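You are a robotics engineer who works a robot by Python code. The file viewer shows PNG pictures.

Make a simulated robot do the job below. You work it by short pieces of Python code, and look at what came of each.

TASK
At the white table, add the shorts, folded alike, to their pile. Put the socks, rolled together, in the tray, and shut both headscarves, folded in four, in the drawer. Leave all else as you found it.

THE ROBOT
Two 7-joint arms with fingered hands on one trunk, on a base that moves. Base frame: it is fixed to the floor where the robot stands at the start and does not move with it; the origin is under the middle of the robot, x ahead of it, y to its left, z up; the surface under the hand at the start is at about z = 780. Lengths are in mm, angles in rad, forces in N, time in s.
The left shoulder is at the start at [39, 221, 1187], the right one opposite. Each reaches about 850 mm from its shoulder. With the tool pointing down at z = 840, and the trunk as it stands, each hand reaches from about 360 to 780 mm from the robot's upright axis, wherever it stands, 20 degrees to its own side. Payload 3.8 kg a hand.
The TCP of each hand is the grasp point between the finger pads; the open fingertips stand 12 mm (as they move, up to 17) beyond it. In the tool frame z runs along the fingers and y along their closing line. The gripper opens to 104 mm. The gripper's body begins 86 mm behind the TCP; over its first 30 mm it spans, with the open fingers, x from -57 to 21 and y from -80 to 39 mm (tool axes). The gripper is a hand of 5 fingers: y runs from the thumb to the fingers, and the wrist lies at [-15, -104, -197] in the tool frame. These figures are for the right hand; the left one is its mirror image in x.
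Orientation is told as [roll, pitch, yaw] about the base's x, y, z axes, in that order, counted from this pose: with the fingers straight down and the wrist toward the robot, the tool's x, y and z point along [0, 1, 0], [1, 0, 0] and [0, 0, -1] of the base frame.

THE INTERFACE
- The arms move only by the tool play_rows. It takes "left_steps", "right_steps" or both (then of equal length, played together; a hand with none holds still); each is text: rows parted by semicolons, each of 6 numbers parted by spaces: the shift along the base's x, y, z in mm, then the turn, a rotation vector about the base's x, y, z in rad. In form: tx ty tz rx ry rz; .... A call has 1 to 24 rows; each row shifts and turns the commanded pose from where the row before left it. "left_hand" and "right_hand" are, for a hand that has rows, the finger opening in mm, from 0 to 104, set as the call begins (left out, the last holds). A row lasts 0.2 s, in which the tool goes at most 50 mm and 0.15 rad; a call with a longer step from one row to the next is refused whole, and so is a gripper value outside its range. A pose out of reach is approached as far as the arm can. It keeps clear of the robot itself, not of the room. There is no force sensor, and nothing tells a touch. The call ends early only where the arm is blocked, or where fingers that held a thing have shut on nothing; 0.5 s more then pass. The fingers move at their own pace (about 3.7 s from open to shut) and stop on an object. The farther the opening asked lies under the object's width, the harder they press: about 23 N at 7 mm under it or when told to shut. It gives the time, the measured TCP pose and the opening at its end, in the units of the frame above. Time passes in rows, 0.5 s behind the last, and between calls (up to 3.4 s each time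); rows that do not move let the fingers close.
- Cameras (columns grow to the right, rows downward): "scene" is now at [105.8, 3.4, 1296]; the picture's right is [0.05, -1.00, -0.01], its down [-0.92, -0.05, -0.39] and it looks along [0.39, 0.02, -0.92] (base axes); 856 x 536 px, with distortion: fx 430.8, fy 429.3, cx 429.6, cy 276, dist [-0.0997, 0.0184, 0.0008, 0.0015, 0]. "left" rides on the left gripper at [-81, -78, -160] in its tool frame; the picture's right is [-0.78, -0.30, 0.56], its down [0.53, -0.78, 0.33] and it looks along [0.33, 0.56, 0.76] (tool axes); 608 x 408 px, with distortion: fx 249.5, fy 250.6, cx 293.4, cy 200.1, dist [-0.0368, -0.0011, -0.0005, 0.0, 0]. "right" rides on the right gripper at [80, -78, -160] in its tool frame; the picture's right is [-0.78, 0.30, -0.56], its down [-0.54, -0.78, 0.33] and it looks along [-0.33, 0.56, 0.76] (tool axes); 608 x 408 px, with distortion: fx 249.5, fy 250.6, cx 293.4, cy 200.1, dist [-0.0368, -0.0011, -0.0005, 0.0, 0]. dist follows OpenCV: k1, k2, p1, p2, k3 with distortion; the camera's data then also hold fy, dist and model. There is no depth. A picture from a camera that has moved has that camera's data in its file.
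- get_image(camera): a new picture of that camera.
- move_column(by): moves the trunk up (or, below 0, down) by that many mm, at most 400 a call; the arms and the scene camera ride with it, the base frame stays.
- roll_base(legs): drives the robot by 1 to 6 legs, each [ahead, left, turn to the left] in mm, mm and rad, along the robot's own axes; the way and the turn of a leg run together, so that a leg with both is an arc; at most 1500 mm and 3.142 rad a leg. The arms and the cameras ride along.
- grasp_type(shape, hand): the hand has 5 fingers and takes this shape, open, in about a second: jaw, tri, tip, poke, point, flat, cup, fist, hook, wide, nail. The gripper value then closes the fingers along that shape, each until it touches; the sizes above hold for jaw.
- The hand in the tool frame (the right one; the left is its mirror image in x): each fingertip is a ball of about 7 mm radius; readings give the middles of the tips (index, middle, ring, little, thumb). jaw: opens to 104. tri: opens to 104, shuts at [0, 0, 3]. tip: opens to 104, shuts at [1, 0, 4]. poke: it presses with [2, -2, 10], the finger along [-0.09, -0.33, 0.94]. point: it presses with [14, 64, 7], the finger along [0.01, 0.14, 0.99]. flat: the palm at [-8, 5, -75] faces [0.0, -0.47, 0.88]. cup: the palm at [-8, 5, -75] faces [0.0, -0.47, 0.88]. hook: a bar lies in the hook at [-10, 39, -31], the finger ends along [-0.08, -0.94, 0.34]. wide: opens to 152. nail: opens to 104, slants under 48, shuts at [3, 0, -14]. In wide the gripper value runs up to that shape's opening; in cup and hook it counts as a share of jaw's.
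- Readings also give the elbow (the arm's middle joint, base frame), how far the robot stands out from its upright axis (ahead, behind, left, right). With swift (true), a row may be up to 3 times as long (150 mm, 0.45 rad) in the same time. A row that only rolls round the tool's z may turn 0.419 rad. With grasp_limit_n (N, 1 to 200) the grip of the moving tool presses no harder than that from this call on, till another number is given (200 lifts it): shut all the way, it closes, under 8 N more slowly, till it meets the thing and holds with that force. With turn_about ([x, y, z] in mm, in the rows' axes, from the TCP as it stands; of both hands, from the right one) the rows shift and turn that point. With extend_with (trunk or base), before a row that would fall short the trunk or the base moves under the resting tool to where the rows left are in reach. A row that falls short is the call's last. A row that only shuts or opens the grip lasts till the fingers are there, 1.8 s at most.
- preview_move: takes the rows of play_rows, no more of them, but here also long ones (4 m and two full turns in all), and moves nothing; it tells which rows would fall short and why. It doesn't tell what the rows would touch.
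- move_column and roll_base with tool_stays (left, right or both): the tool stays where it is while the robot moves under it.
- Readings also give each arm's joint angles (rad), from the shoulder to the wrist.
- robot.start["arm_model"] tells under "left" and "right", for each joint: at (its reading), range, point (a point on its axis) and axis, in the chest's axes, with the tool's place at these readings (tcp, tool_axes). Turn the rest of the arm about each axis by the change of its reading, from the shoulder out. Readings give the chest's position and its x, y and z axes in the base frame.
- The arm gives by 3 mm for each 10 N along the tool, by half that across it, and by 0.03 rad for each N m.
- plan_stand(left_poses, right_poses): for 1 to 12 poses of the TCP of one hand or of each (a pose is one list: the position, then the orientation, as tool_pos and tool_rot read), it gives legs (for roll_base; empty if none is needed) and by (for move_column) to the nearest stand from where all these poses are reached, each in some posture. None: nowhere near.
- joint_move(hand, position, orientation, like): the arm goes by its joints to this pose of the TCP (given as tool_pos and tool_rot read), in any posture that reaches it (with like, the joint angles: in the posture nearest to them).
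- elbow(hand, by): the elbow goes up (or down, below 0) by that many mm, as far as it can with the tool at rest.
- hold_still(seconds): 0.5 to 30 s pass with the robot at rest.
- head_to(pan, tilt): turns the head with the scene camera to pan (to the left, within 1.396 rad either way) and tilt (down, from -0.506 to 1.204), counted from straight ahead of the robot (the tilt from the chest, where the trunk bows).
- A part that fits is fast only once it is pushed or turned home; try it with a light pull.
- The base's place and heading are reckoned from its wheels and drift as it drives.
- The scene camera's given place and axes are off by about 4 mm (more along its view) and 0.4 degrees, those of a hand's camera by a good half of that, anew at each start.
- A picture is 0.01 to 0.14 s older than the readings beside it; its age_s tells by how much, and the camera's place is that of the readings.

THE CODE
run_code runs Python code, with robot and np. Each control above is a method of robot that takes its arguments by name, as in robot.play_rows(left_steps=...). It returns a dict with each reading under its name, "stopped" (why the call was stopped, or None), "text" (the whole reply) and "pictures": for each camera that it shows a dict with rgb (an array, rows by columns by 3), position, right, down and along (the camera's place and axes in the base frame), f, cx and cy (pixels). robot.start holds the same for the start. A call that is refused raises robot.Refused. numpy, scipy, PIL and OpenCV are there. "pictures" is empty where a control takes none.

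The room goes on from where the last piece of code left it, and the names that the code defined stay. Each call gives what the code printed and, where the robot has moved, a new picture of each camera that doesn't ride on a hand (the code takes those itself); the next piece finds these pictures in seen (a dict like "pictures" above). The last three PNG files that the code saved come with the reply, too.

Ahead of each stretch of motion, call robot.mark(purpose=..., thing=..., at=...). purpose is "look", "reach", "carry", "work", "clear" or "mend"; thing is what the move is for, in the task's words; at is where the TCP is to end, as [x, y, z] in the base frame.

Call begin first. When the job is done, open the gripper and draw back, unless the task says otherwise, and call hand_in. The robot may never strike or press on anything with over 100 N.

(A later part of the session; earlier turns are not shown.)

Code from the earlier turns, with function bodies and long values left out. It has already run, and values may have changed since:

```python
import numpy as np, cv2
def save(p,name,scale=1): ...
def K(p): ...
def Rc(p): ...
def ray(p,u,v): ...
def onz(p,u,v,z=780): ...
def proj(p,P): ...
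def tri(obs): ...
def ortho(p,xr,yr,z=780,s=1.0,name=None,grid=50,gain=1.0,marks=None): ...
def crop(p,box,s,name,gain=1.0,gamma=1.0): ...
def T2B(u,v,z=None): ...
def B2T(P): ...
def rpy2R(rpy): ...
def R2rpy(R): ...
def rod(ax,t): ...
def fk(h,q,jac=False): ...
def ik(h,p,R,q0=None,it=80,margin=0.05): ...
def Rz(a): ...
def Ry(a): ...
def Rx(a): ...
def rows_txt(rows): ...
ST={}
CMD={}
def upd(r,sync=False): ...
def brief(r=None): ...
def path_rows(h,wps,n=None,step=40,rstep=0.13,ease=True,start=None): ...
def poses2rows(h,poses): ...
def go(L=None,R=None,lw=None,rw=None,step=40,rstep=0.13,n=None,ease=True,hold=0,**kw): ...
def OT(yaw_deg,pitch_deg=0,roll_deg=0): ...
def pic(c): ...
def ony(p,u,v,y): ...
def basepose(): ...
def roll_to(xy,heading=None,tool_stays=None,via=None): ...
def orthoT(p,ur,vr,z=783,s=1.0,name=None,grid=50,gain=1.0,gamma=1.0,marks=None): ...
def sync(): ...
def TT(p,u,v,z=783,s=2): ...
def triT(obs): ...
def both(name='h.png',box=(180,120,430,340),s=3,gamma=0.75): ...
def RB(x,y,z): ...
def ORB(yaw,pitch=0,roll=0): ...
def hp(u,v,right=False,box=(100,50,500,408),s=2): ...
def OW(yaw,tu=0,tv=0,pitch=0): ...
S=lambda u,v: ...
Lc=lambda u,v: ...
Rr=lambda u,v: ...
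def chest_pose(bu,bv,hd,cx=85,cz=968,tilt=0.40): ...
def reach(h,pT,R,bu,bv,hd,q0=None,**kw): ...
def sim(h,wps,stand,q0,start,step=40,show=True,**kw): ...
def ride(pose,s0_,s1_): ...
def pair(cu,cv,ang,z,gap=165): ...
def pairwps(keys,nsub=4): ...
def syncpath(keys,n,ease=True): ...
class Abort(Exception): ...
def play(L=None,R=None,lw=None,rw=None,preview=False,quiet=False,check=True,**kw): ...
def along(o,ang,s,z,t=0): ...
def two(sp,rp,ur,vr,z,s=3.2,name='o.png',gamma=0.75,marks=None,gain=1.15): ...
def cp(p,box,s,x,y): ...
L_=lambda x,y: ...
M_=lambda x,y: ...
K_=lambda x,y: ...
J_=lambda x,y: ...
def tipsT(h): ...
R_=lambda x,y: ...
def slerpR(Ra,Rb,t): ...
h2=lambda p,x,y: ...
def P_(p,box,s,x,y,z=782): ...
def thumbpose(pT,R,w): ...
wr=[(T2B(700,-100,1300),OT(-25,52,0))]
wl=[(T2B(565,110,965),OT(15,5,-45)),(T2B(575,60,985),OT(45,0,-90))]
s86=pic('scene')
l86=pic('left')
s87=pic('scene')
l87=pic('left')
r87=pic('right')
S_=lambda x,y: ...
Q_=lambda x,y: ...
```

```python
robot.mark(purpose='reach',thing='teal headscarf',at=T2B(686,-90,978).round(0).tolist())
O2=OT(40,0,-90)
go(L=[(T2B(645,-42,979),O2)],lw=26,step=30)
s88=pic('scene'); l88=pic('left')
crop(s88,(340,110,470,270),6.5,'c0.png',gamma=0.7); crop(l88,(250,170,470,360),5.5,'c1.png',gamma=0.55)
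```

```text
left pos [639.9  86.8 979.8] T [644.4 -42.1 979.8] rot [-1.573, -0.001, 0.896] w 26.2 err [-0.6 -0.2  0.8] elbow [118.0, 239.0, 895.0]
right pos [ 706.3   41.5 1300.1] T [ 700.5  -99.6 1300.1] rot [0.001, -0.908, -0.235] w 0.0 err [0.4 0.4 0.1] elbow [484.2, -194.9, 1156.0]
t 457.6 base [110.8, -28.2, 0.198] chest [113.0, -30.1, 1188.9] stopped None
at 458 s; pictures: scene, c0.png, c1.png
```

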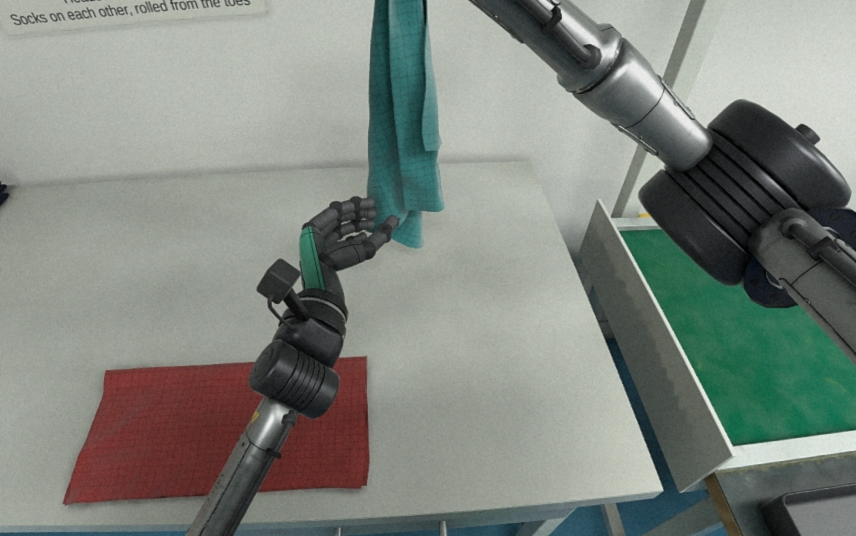

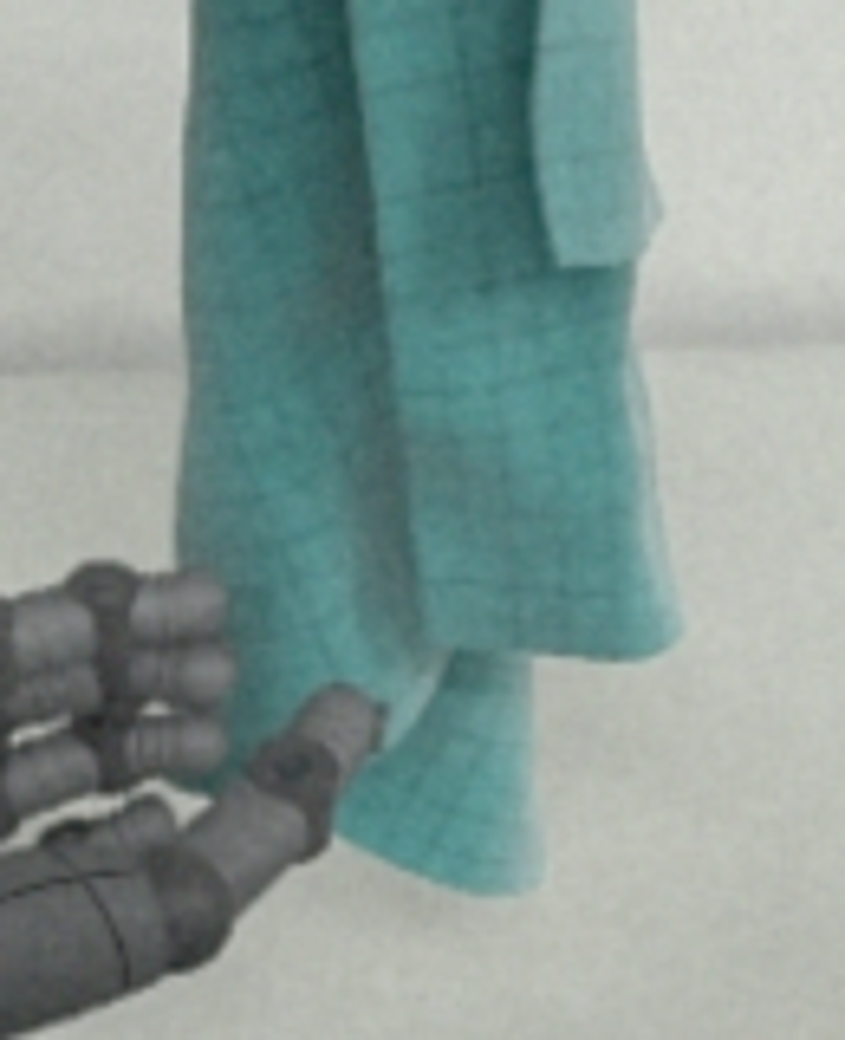

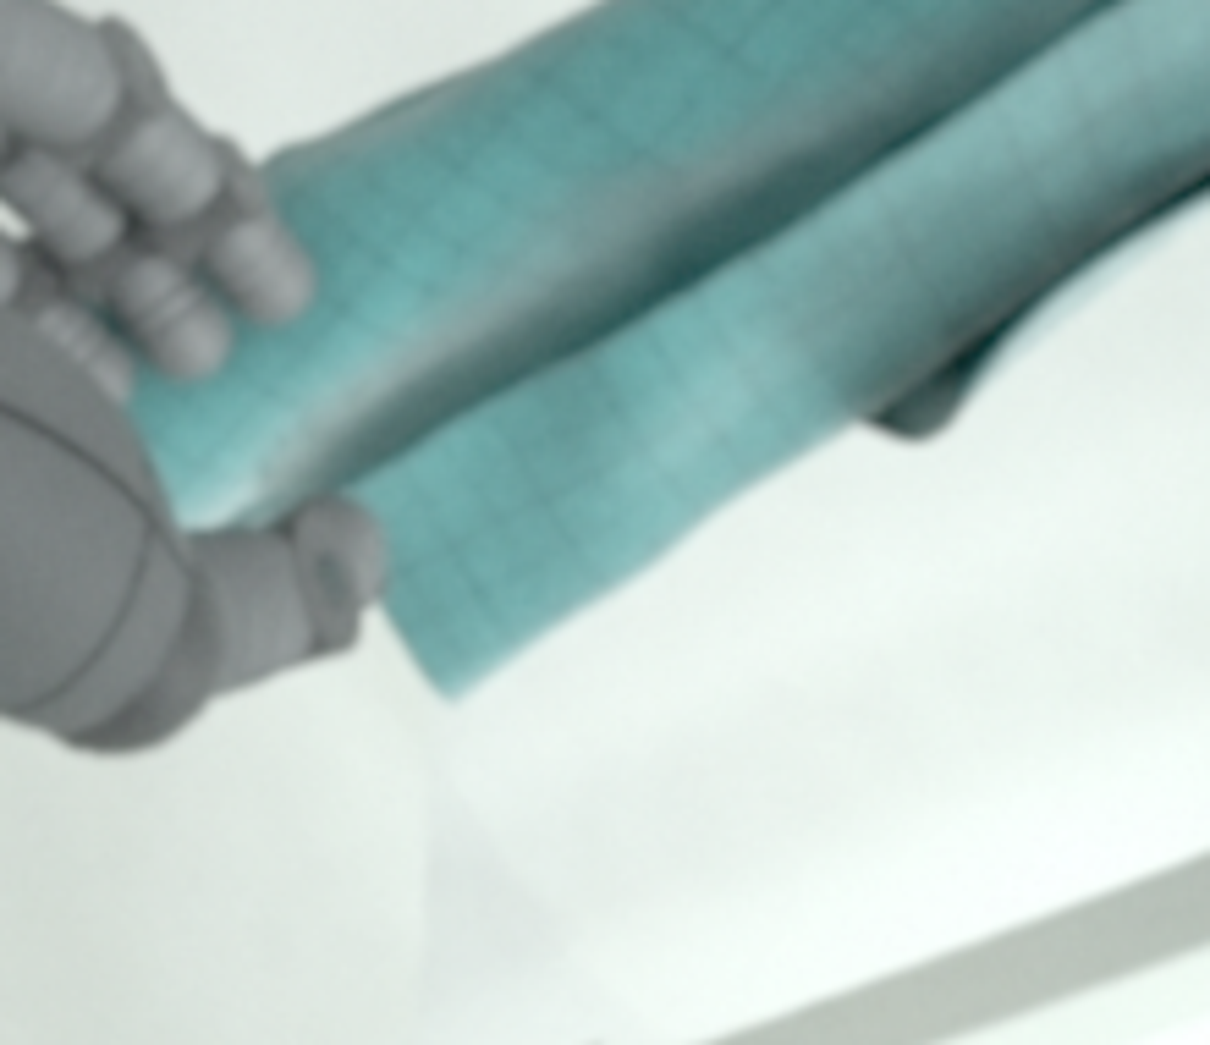

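```python
go(L=[(T2B(668,-70,979),O2),(T2B(687,-89,979),O2)],step=14)
s89=pic('scene'); l89=pic('left')
crop(s89,(340,110,470,270),6.5,'c0.png',gamma=0.7); crop(l89,(250,170,470,360),5.5,'c1.png',gamma=0.55)
```

```text
left pos [690.9  49.1 979. ] T [686.9 -89.1 979. ] rot [-1.574, -0.002, 0.897] w 26.2 err [-0.1 -0.2  0. ] elbow [168.0, 200.9, 898.0]
right pos [ 706.5   41.5 1299.9] T [ 700.7  -99.7 1299.9] rot [0.001, -0.908, -0.235] w 0.0 err [ 0.6  0.4 -0.1] elbow [484.2, -194.9, 1156.0]
t 459.4 base [110.8, -28.2, 0.198] chest [113.1, -30.2, 1188.7] stopped None
at 460 s; pictures: scene, c0.png, c1.png
```

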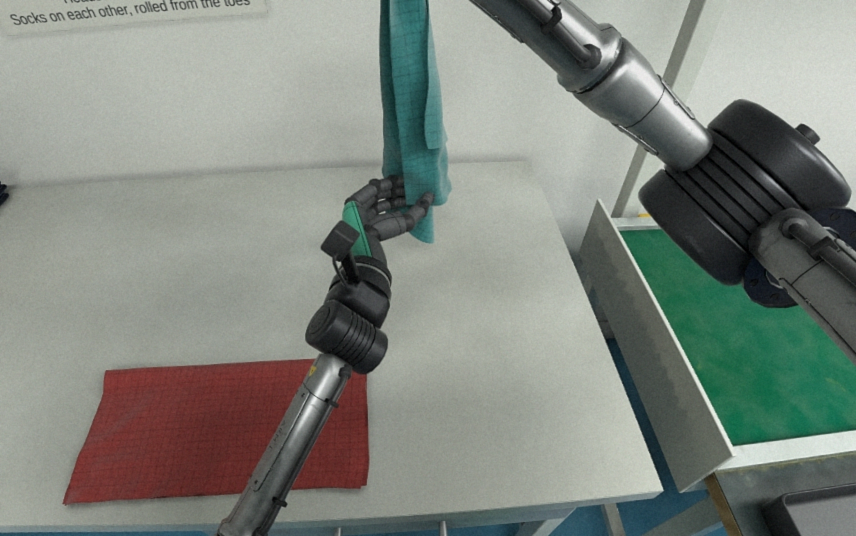

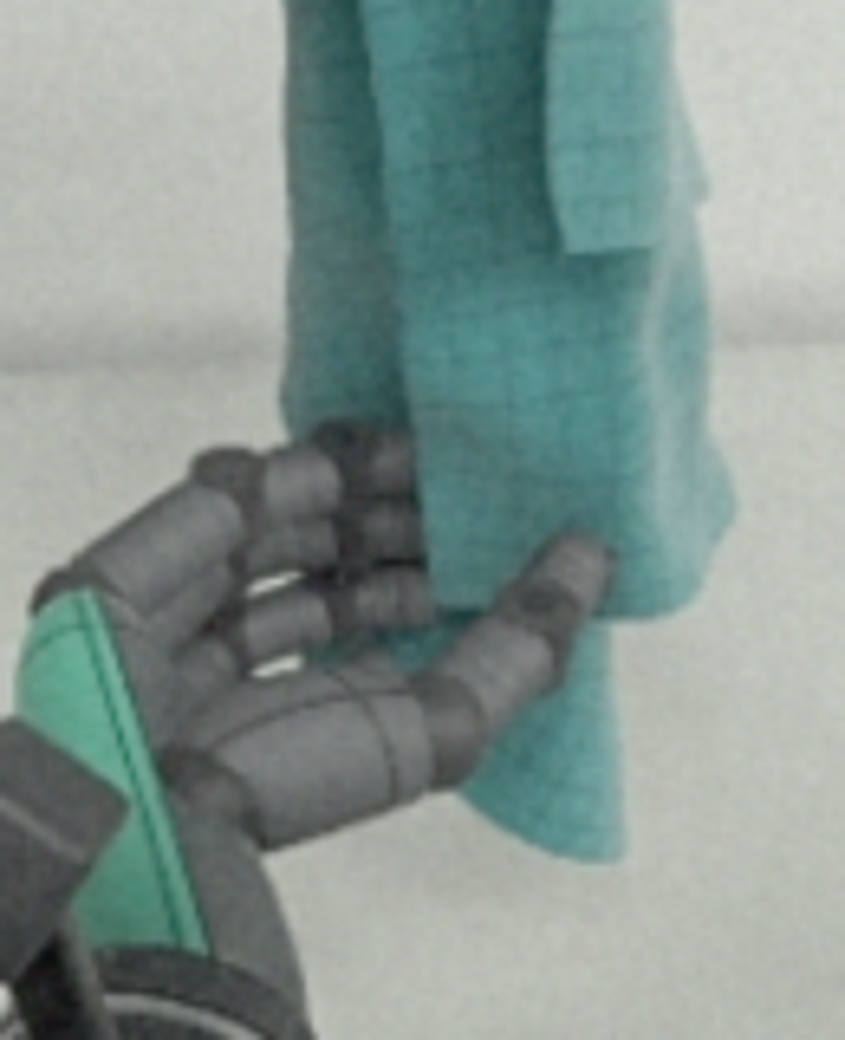

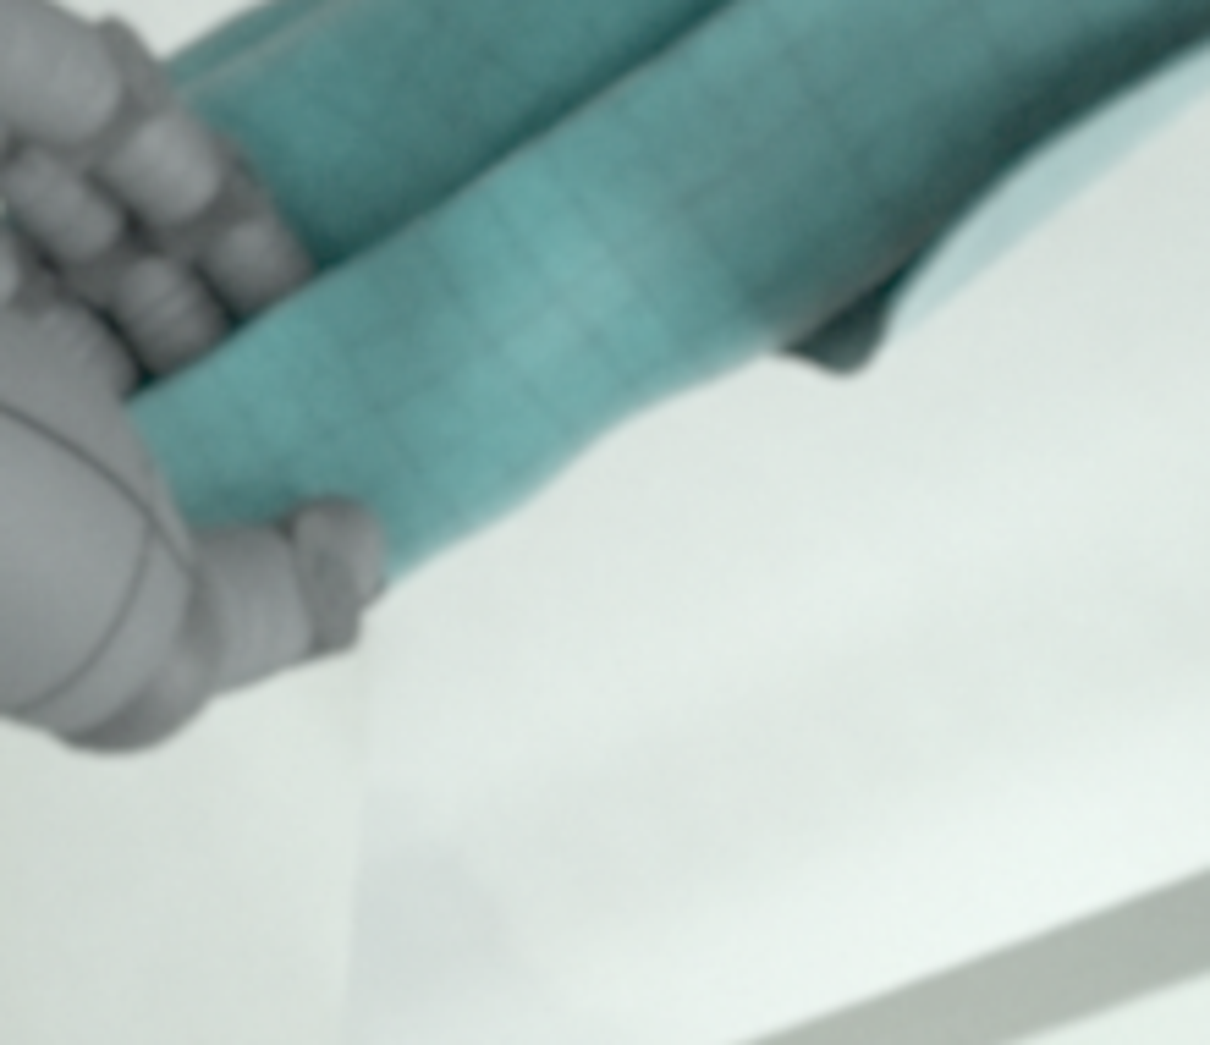

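```python
go(L=[(T2B(694,-97,979),OT(34,0,-90))],n=2,quiet=True)
go(L=[(T2B(696,-97,979),OT(32,0,-90))],lw=0,n=2,hold=4)
s90=pic('scene'); l90=pic('left')
crop(s90,(340,110,470,270),6.5,'c0.png',gamma=0.7); crop(l90,(250,170,470,360),5.5,'c1.png',gamma=0.55)
print(ST['left_fingertips'])
```

```text
left pos [700.9  42.6 978.8] T [695.4 -97.5 978.8] rot [-1.572, 0.002, 0.763] w 0.0 err [-0.5 -0.6 -0.2] elbow [191.1, 242.3, 907.0]
right pos [ 706.5   41.6 1299.9] T [ 700.7  -99.6 1299.9] rot [0.001, -0.908, -0.235] w 0.0 err [ 0.6  0.5 -0.1] elbow [484.2, -194.9, 1156.0]
t 464.2 base [110.8, -28.2, 0.198] chest [113.1, -30.2, 1188.7] stopped None
[[-5.4, 4.6, 4.1], [13.4, -1.7, 3.8], [26.8, -0.8, -0.2], [41.9, 1.8, -12.2], [-0.9, -5.2, 3.4]]
at 464 s; pictures: scene, c0.png, c1.png
```

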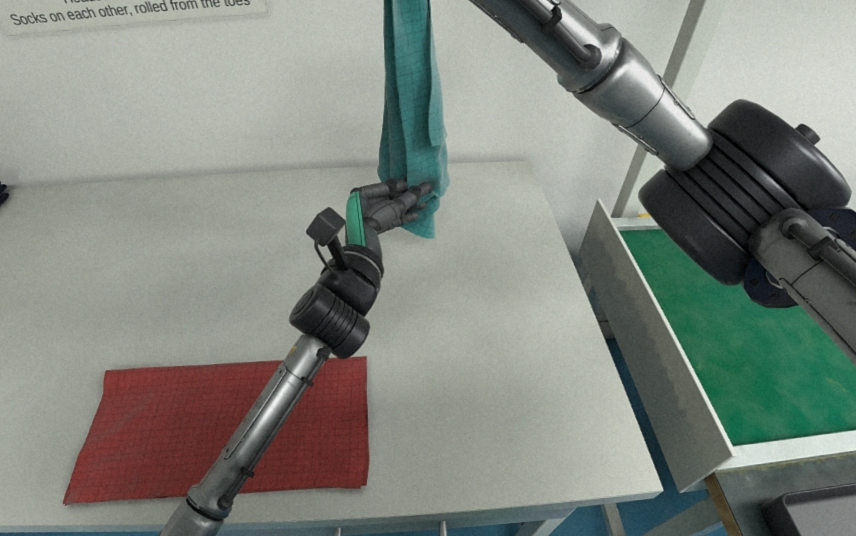

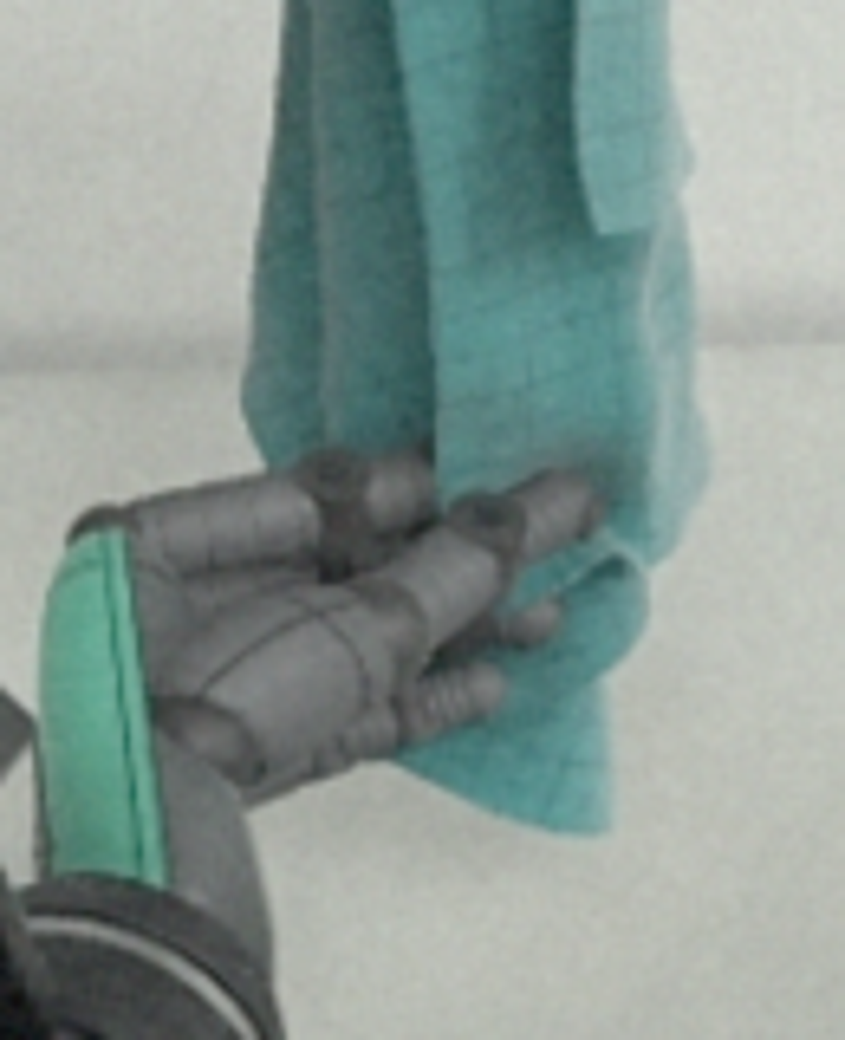

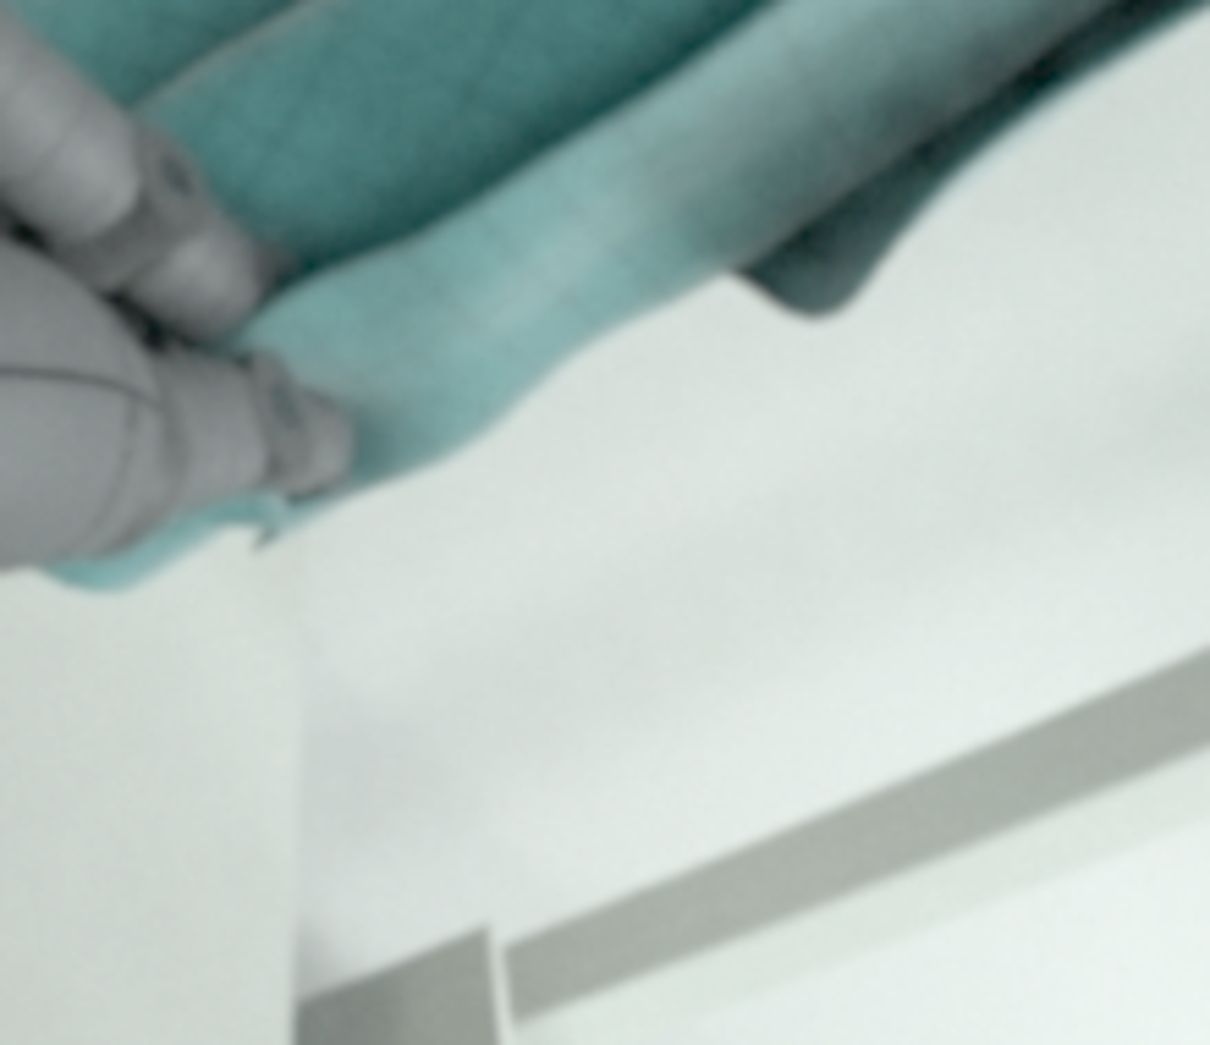

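```python
p=pic('scene'); save(p,'s.png',1.5)
pl=pic('left'); save(pl,'l.png',1.5)
pr=pic('right'); save(pr,'r.png',1.5)
brief()
import inspect
```

```text
left pos [700.9  42.6 978.8] T [695.4 -97.5 978.8] rot [-1.572, 0.002, 0.763] w 0.0 err [-0.5 -0.6 -0.2] elbow [191.1, 242.3, 907.0]
right pos [ 706.5   41.6 1299.9] T [ 700.7  -99.6 1299.9] rot [0.001, -0.908, -0.235] w 0.0 err [ 0.6  0.5 -0.1] elbow [484.2, -194.9, 1156.0]
t 464.2 base [110.8, -28.2, 0.198] chest [113.1, -30.2, 1188.7] stopped None
at 464 s; pictures: s.png, l.png, r.png
```

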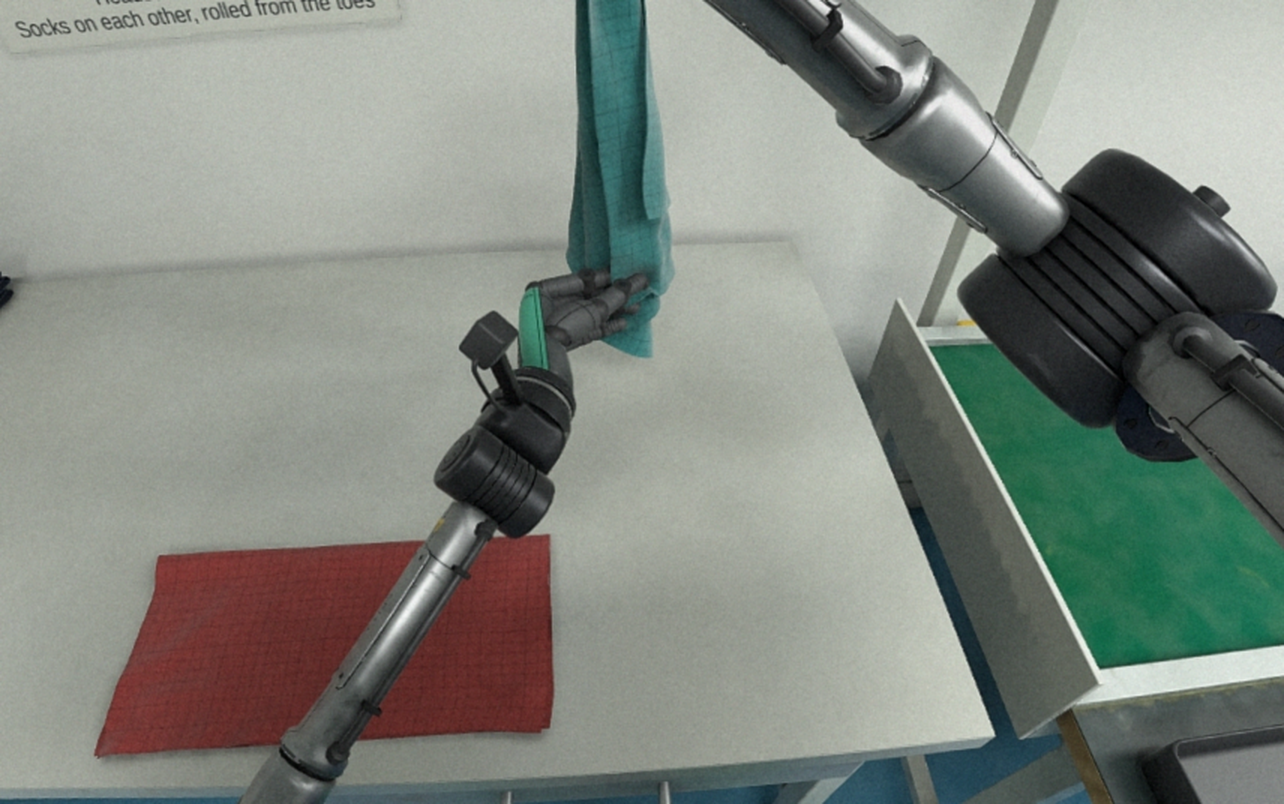

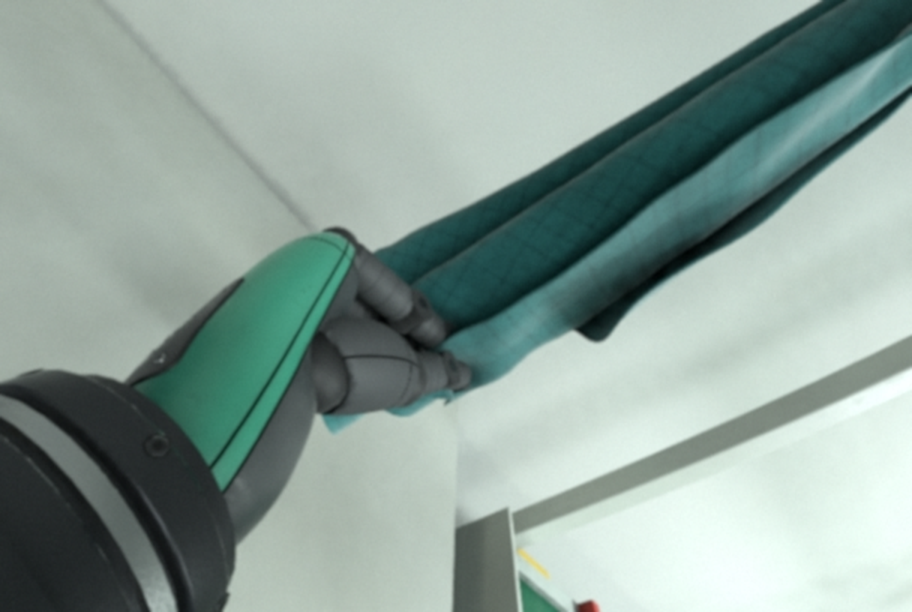

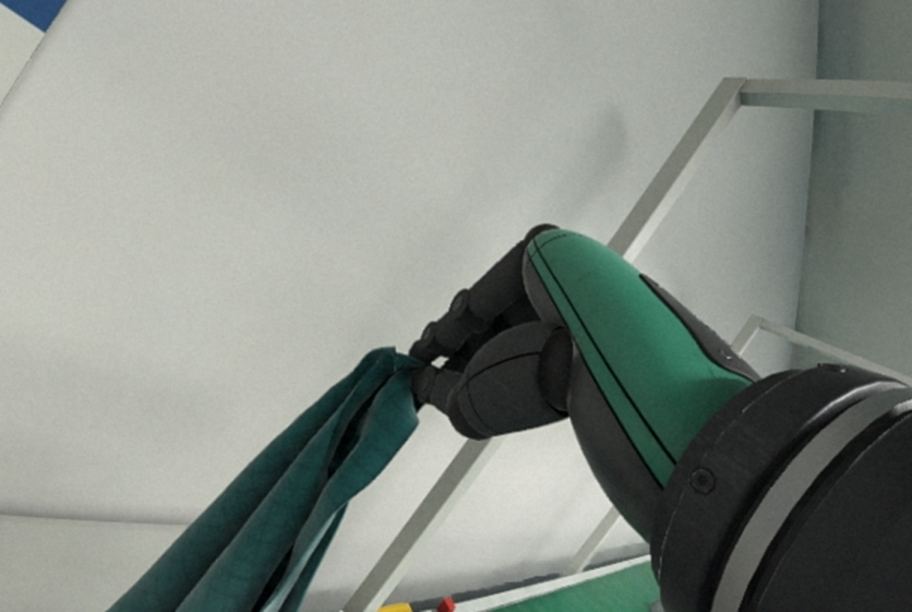

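```python
def spread_path(n=14, dist1=312, mid1=(600,-50,1185), RL1=None, RR1=None):
    pL0=B2T(CMD['left'][0]); pR0=B2T(CMD['right'][0]); RL0=CMD['left'][1]; RR0=CMD['right'][1]
    m0=(pL0+pR0)/2; d0=pL0-pR0; l0=np.linalg.norm(d0); e0=d0/l0; e1=np.array([0,1.,0])
    om=np.arccos(e0@e1)
    PL=[];PR=[]
    for i in range(1,n+1):
        t=i/n; s=t*t*(3-2*t)*0.5+t*0.5
        e=(np.sin((1-s)*om)*e0+np.sin(s*om)*e1)/np.sin(om)
        l=l0+(dist1-l0)*min(1,s*3) - 14*np.sin(np.pi*s)
        m=m0+(np.array(mid1)-m0)*s
        PL.append((T2B(*(m+e*l/2)),slerpR(RL0,RL1,s))); PR.append((T2B(*(m-e*l/2)),slerpR(RR0,RR1,s)))
    return PL,PR
PL,PR=spread_path(15,RL1=OT(0,35,0),RR1=OT(0,35,0))
play(PL,PR,preview=True)
print([B2T(p).round() for p,_ in PL[::3]],[B2T(p).round() for p,_ in PR[::3]])
```

```text
every row is in reach
[array([692., -85., 983.]), array([ 675.,  -35., 1006.]), array([ 652.,   23., 1049.]), array([ 628.,   70., 1104.]), array([ 609.,   98., 1159.])] [array([ 696., -108., 1300.]), array([ 678., -141., 1293.]), array([ 654., -175., 1272.]), array([ 630., -199., 1239.]), array([ 609., -207., 1203.])]
at 464 s; pictures: scene
```

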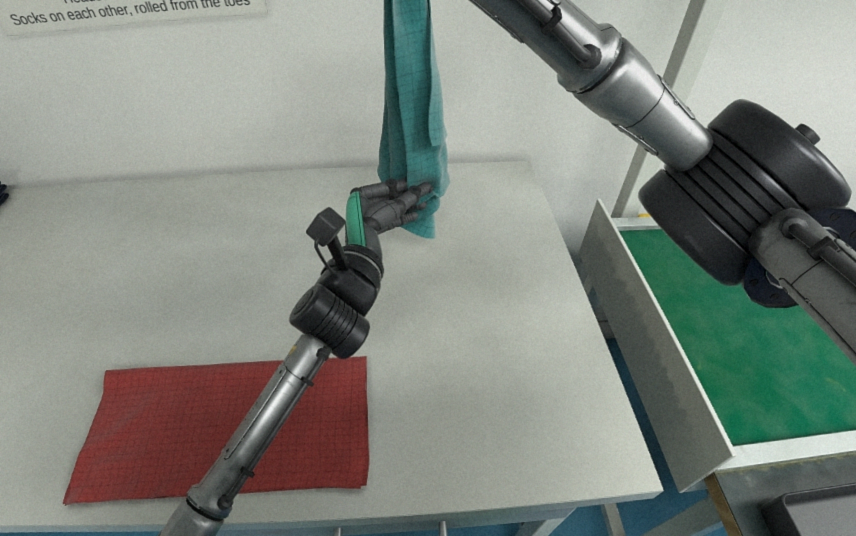

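```python
PL,PR=spread_path(15,mid1=(665,-50,1195),RL1=OT(0,35,0),RR1=OT(0,35,0))
robot.mark(purpose='work',thing='teal headscarf',at=[float(x) for x in PL[-1][0]])
play(PL,PR)
p=pic('scene'); save(p,'s.png',1.5)
pl=pic('left'); save(pl,'l.png',1.5)
pr=pic('right'); save(pr,'r.png',1.5)
```

```text
left pos [ 630.2  235.8 1195.1] T [ 664.5  105.9 1195.1] rot [0.005, -0.611, 0.194] w 0.0 err [-0.5 -0.2  0.1] elbow [257.0, 444.1, 1142.8]
right pos [ 693.6  -69.3 1194.5] T [ 666.  -205.7 1194.5] rot [-0.003, -0.607, 0.204] w 0.0 err [ 0.9  0.5 -0.5] elbow [439.0, -346.9, 1063.1]
t 467.9 base [110.8, -28.2, 0.198] chest [113.0, -30.1, 1189.8] stopped None
at 470 s; pictures: scene, s.png, l.png, r.png
```

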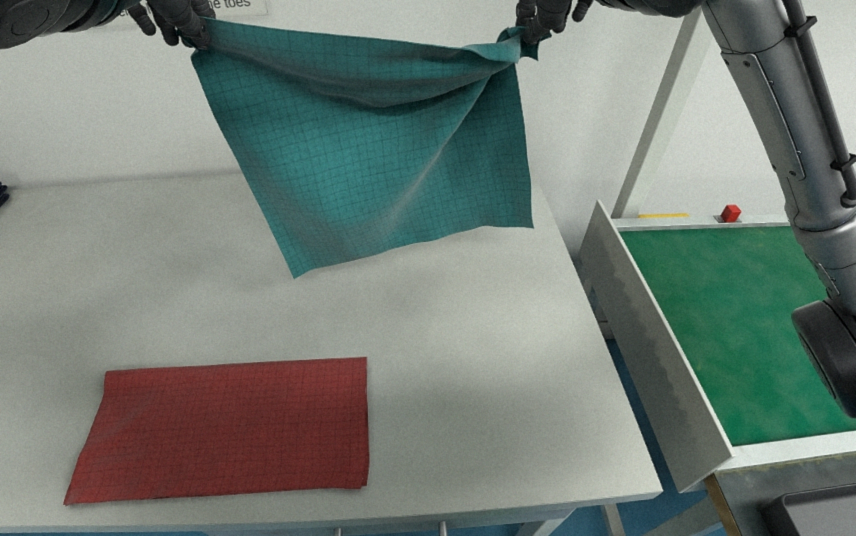

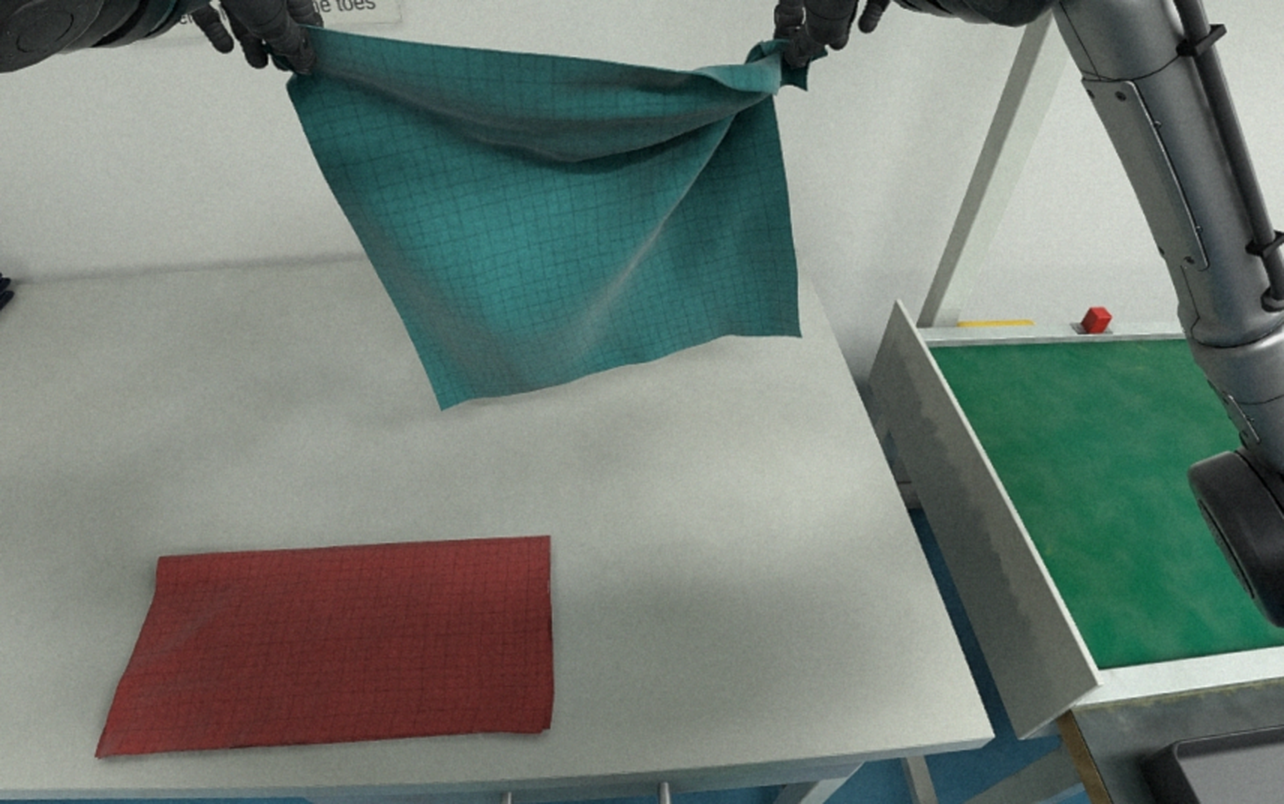

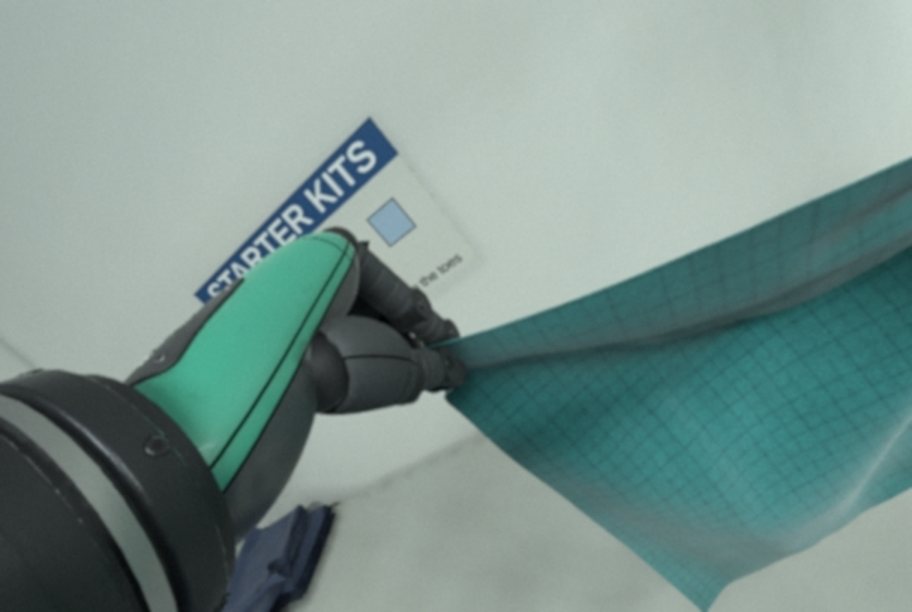

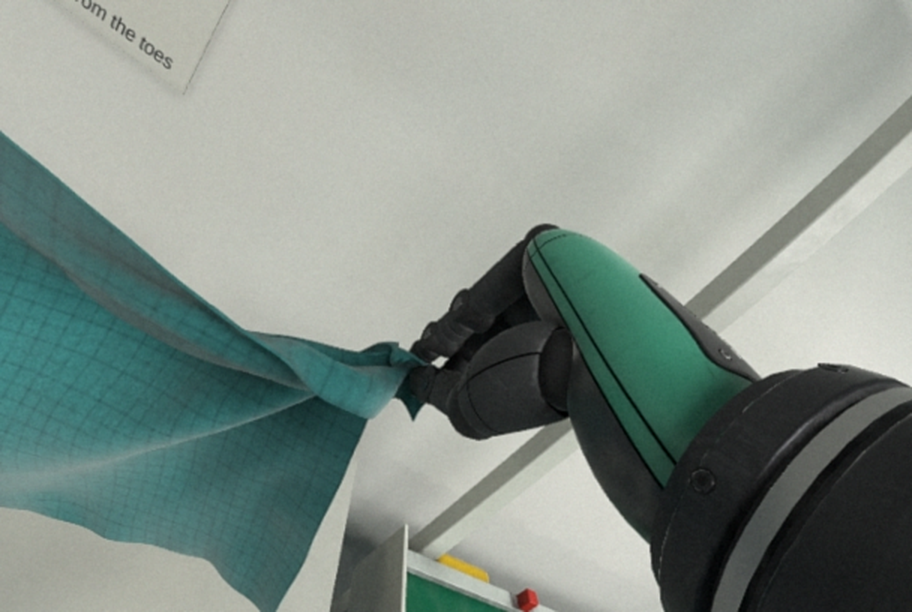

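```python
def arc_path(n,pL1,pR1,RL1,RR1,dip=14):
    pL0=B2T(CMD['left'][0]); pR0=B2T(CMD['right'][0]); RL0=CMD['left'][1]; RR0=CMD['right'][1]
    pL1=np.array(pL1,float); pR1=np.array(pR1,float)
    m0=(pL0+pR0)/2; d0=pL0-pR0; l0=np.linalg.norm(d0); e0=d0/l0
    m1=(pL1+pR1)/2; d1=pL1-pR1; l1=np.linalg.norm(d1); e1=d1/l1
    om=np.arccos(e0@e1); PL=[];PR=[]
    for i in range(1,n+1):
        t=i/n; s=t*t*(3-2*t)*0.5+t*0.5
        e=(np.sin((1-s)*om)*e0+np.sin(s*om)*e1)/np.sin(om)
        l=l0+(l1-l0)*s-dip*np.sin(np.pi*s); m=m0+(m1-m0)*s
        PL.append((T2B(*(m+e*l/2)),slerpR(RL0,RL1,s))); PR.append((T2B(*(m-e*l/2)),slerpR(RR0,RR1,s)))
    return PL,PR
PL,PR=arc_path(15,(700,0,1310),(672,-70,1015),OT(25,52,0),OT(-32,0,90))
play(PL,PR,preview=True)
robot.mark(purpose='mend',thing='teal headscarf',at=[float(x) for x in PR[-1][0]])
play(PL,PR)
r=play(R=[PR[-1]],rw=55)
p=pic('scene'); save(p,'s.png',1.5)
pl=pic('left'); save(pl,'l.png',1.5)
pr=pic('right'); save(pr,'r.png',1.5)
```

```text
every row is in reach
left pos [ 685.2  138.7 1309.6] T [ 6.9910e+02 -2.0000e-01  1.3096e+03] rot [-0.004, -0.908, 0.633] w 0.0 err [-0.8 -0.4 -0.4] elbow [381.0, 298.0, 1215.9]
right pos [ 673.1   66.3 1014.5] T [ 672.9  -68.7 1014.5] rot [1.572, -0.002, -0.358] w 0.0 err [ 0.6  1.4 -0.5] elbow [249.9, -262.1, 898.1]
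t 473.0 base [110.8, -28.2, 0.198] chest [112.8, -30.1, 1189.5] stopped None
left pos [ 684.9  138.6 1309.7] T [ 6.9880e+02 -2.0000e-01  1.3097e+03] rot [-0.003, -0.907, 0.641] w 0.0 err [-1.1 -0.5 -0.3] elbow [381.1, 297.0, 1216.8]
right pos [ 673.3   65.8 1014.5] T [ 673.   -69.3 1014.5] rot [1.571, -0.002, -0.358] w 54.6 err [ 0.8  0.9 -0.5] elbow [249.9, -262.9, 898.1]
t 474.4 base [110.8, -28.2, 0.198] chest [112.8, -30.2, 1189.5] stopped None
at 476 s; pictures: scene, s.png, l.png, r.png
```

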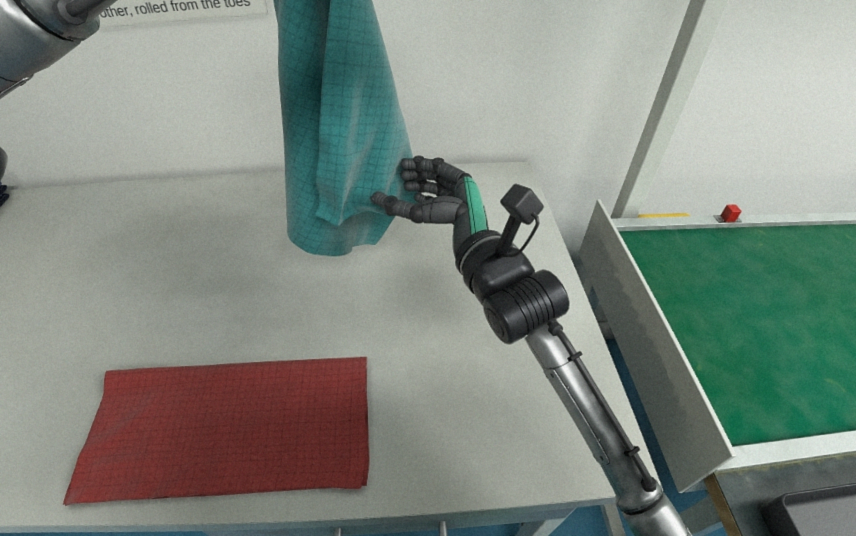

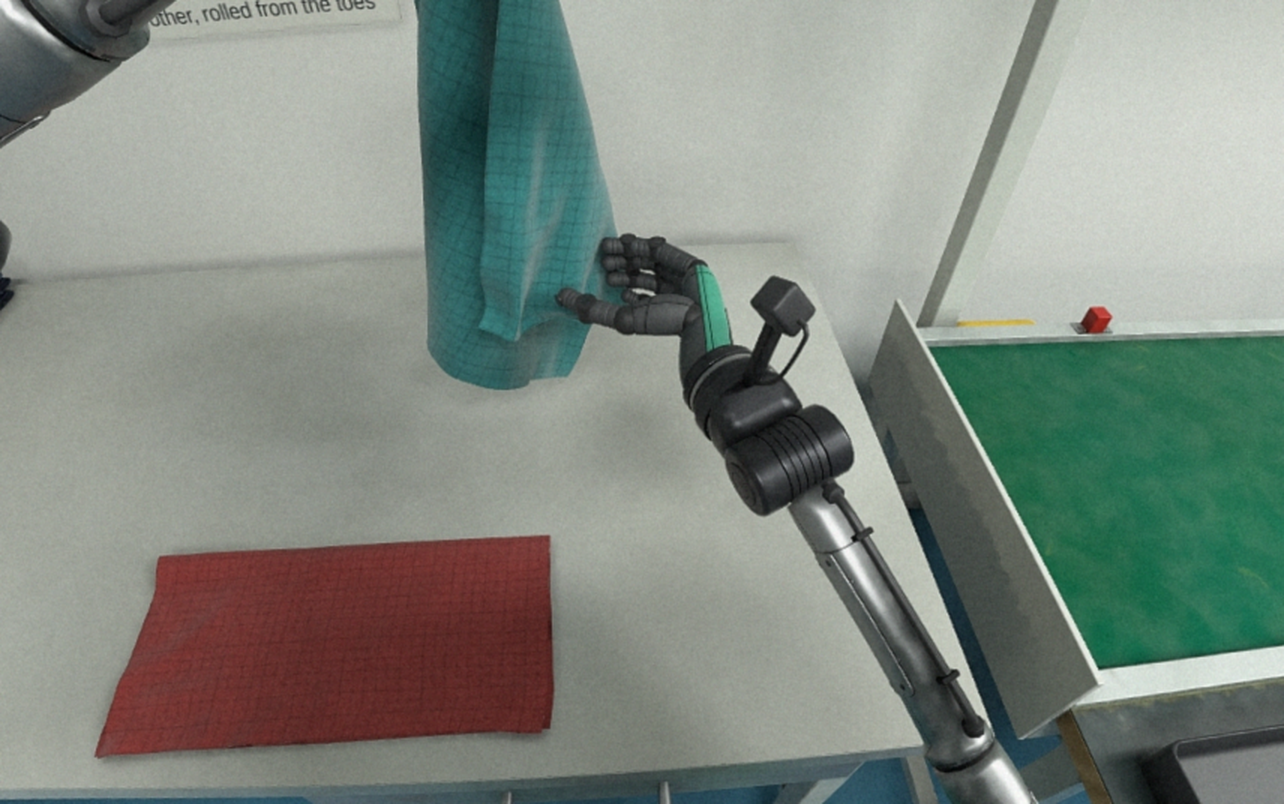

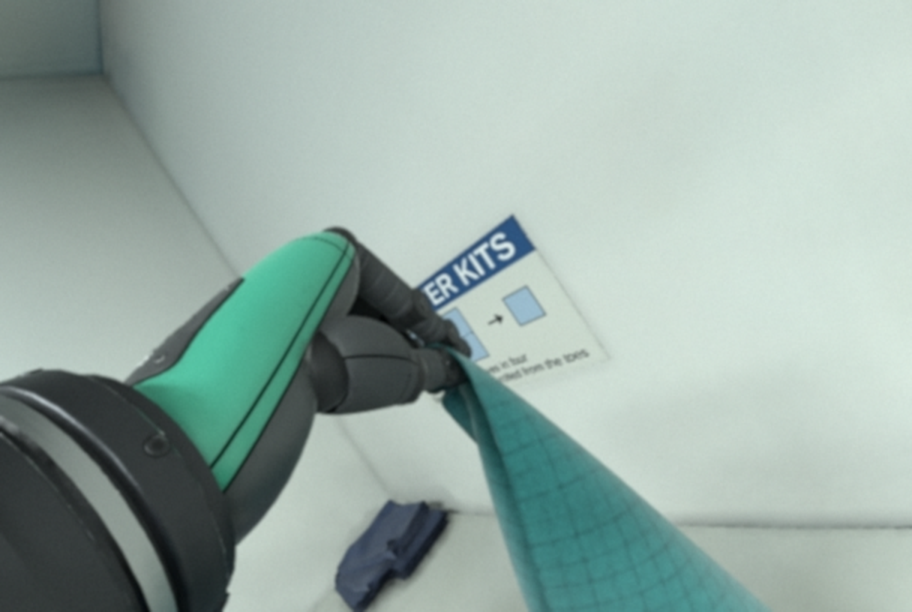

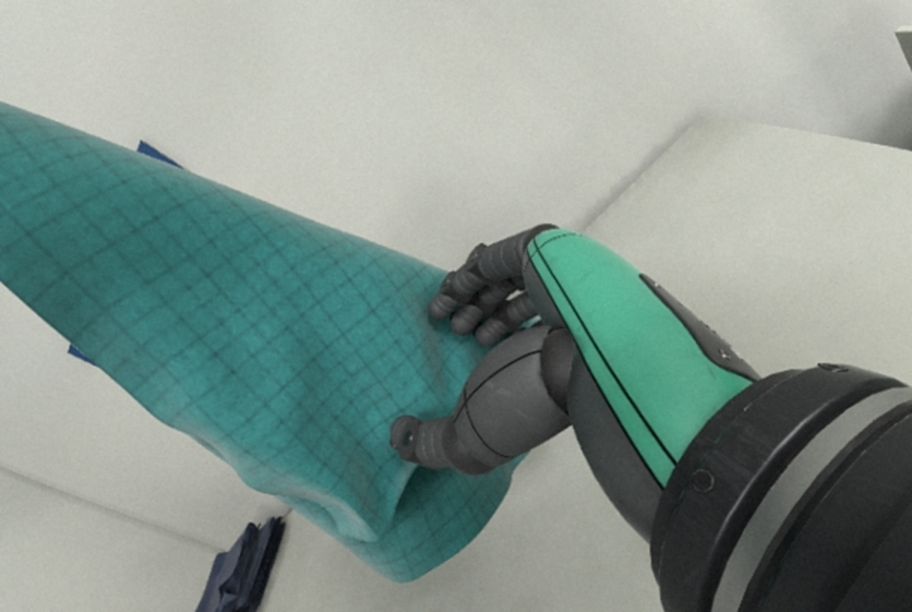

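```python
crop(p,(270,120,450,270),6,'a.png',1.3,0.9)
crop(pr,(90,230,330,400),5,'b.png',1.3,0.9)
print(ST['left_joints'] if 'left_joints' in ST else ST.keys())
```

```text
dict_keys(['stopped', 'time', 'left_tool_pos', 'left_tool_rot', 'left_gripper_width', 'left_shape', 'left_fingertips', 'left_joint angles', 'left_elbow', 'right_tool_pos', 'right_tool_rot', 'right_gripper_width', 'right_shape', 'right_fingertips', 'right_joint angles', 'right_elbow', 'trunk travel left (down, up)', 'robot x, y, heading', 'stands out', 'chest position', 'chest axes', 'head pan, tilt', "left joints allow a turn about the tool's z of", "right joints allow a turn about the tool's z of", 'left hand out of reach, approached as far as the arm can', 'taken', 'stopped in row 8 (left hand)'])
at 476 s; pictures: a.png, b.png
```

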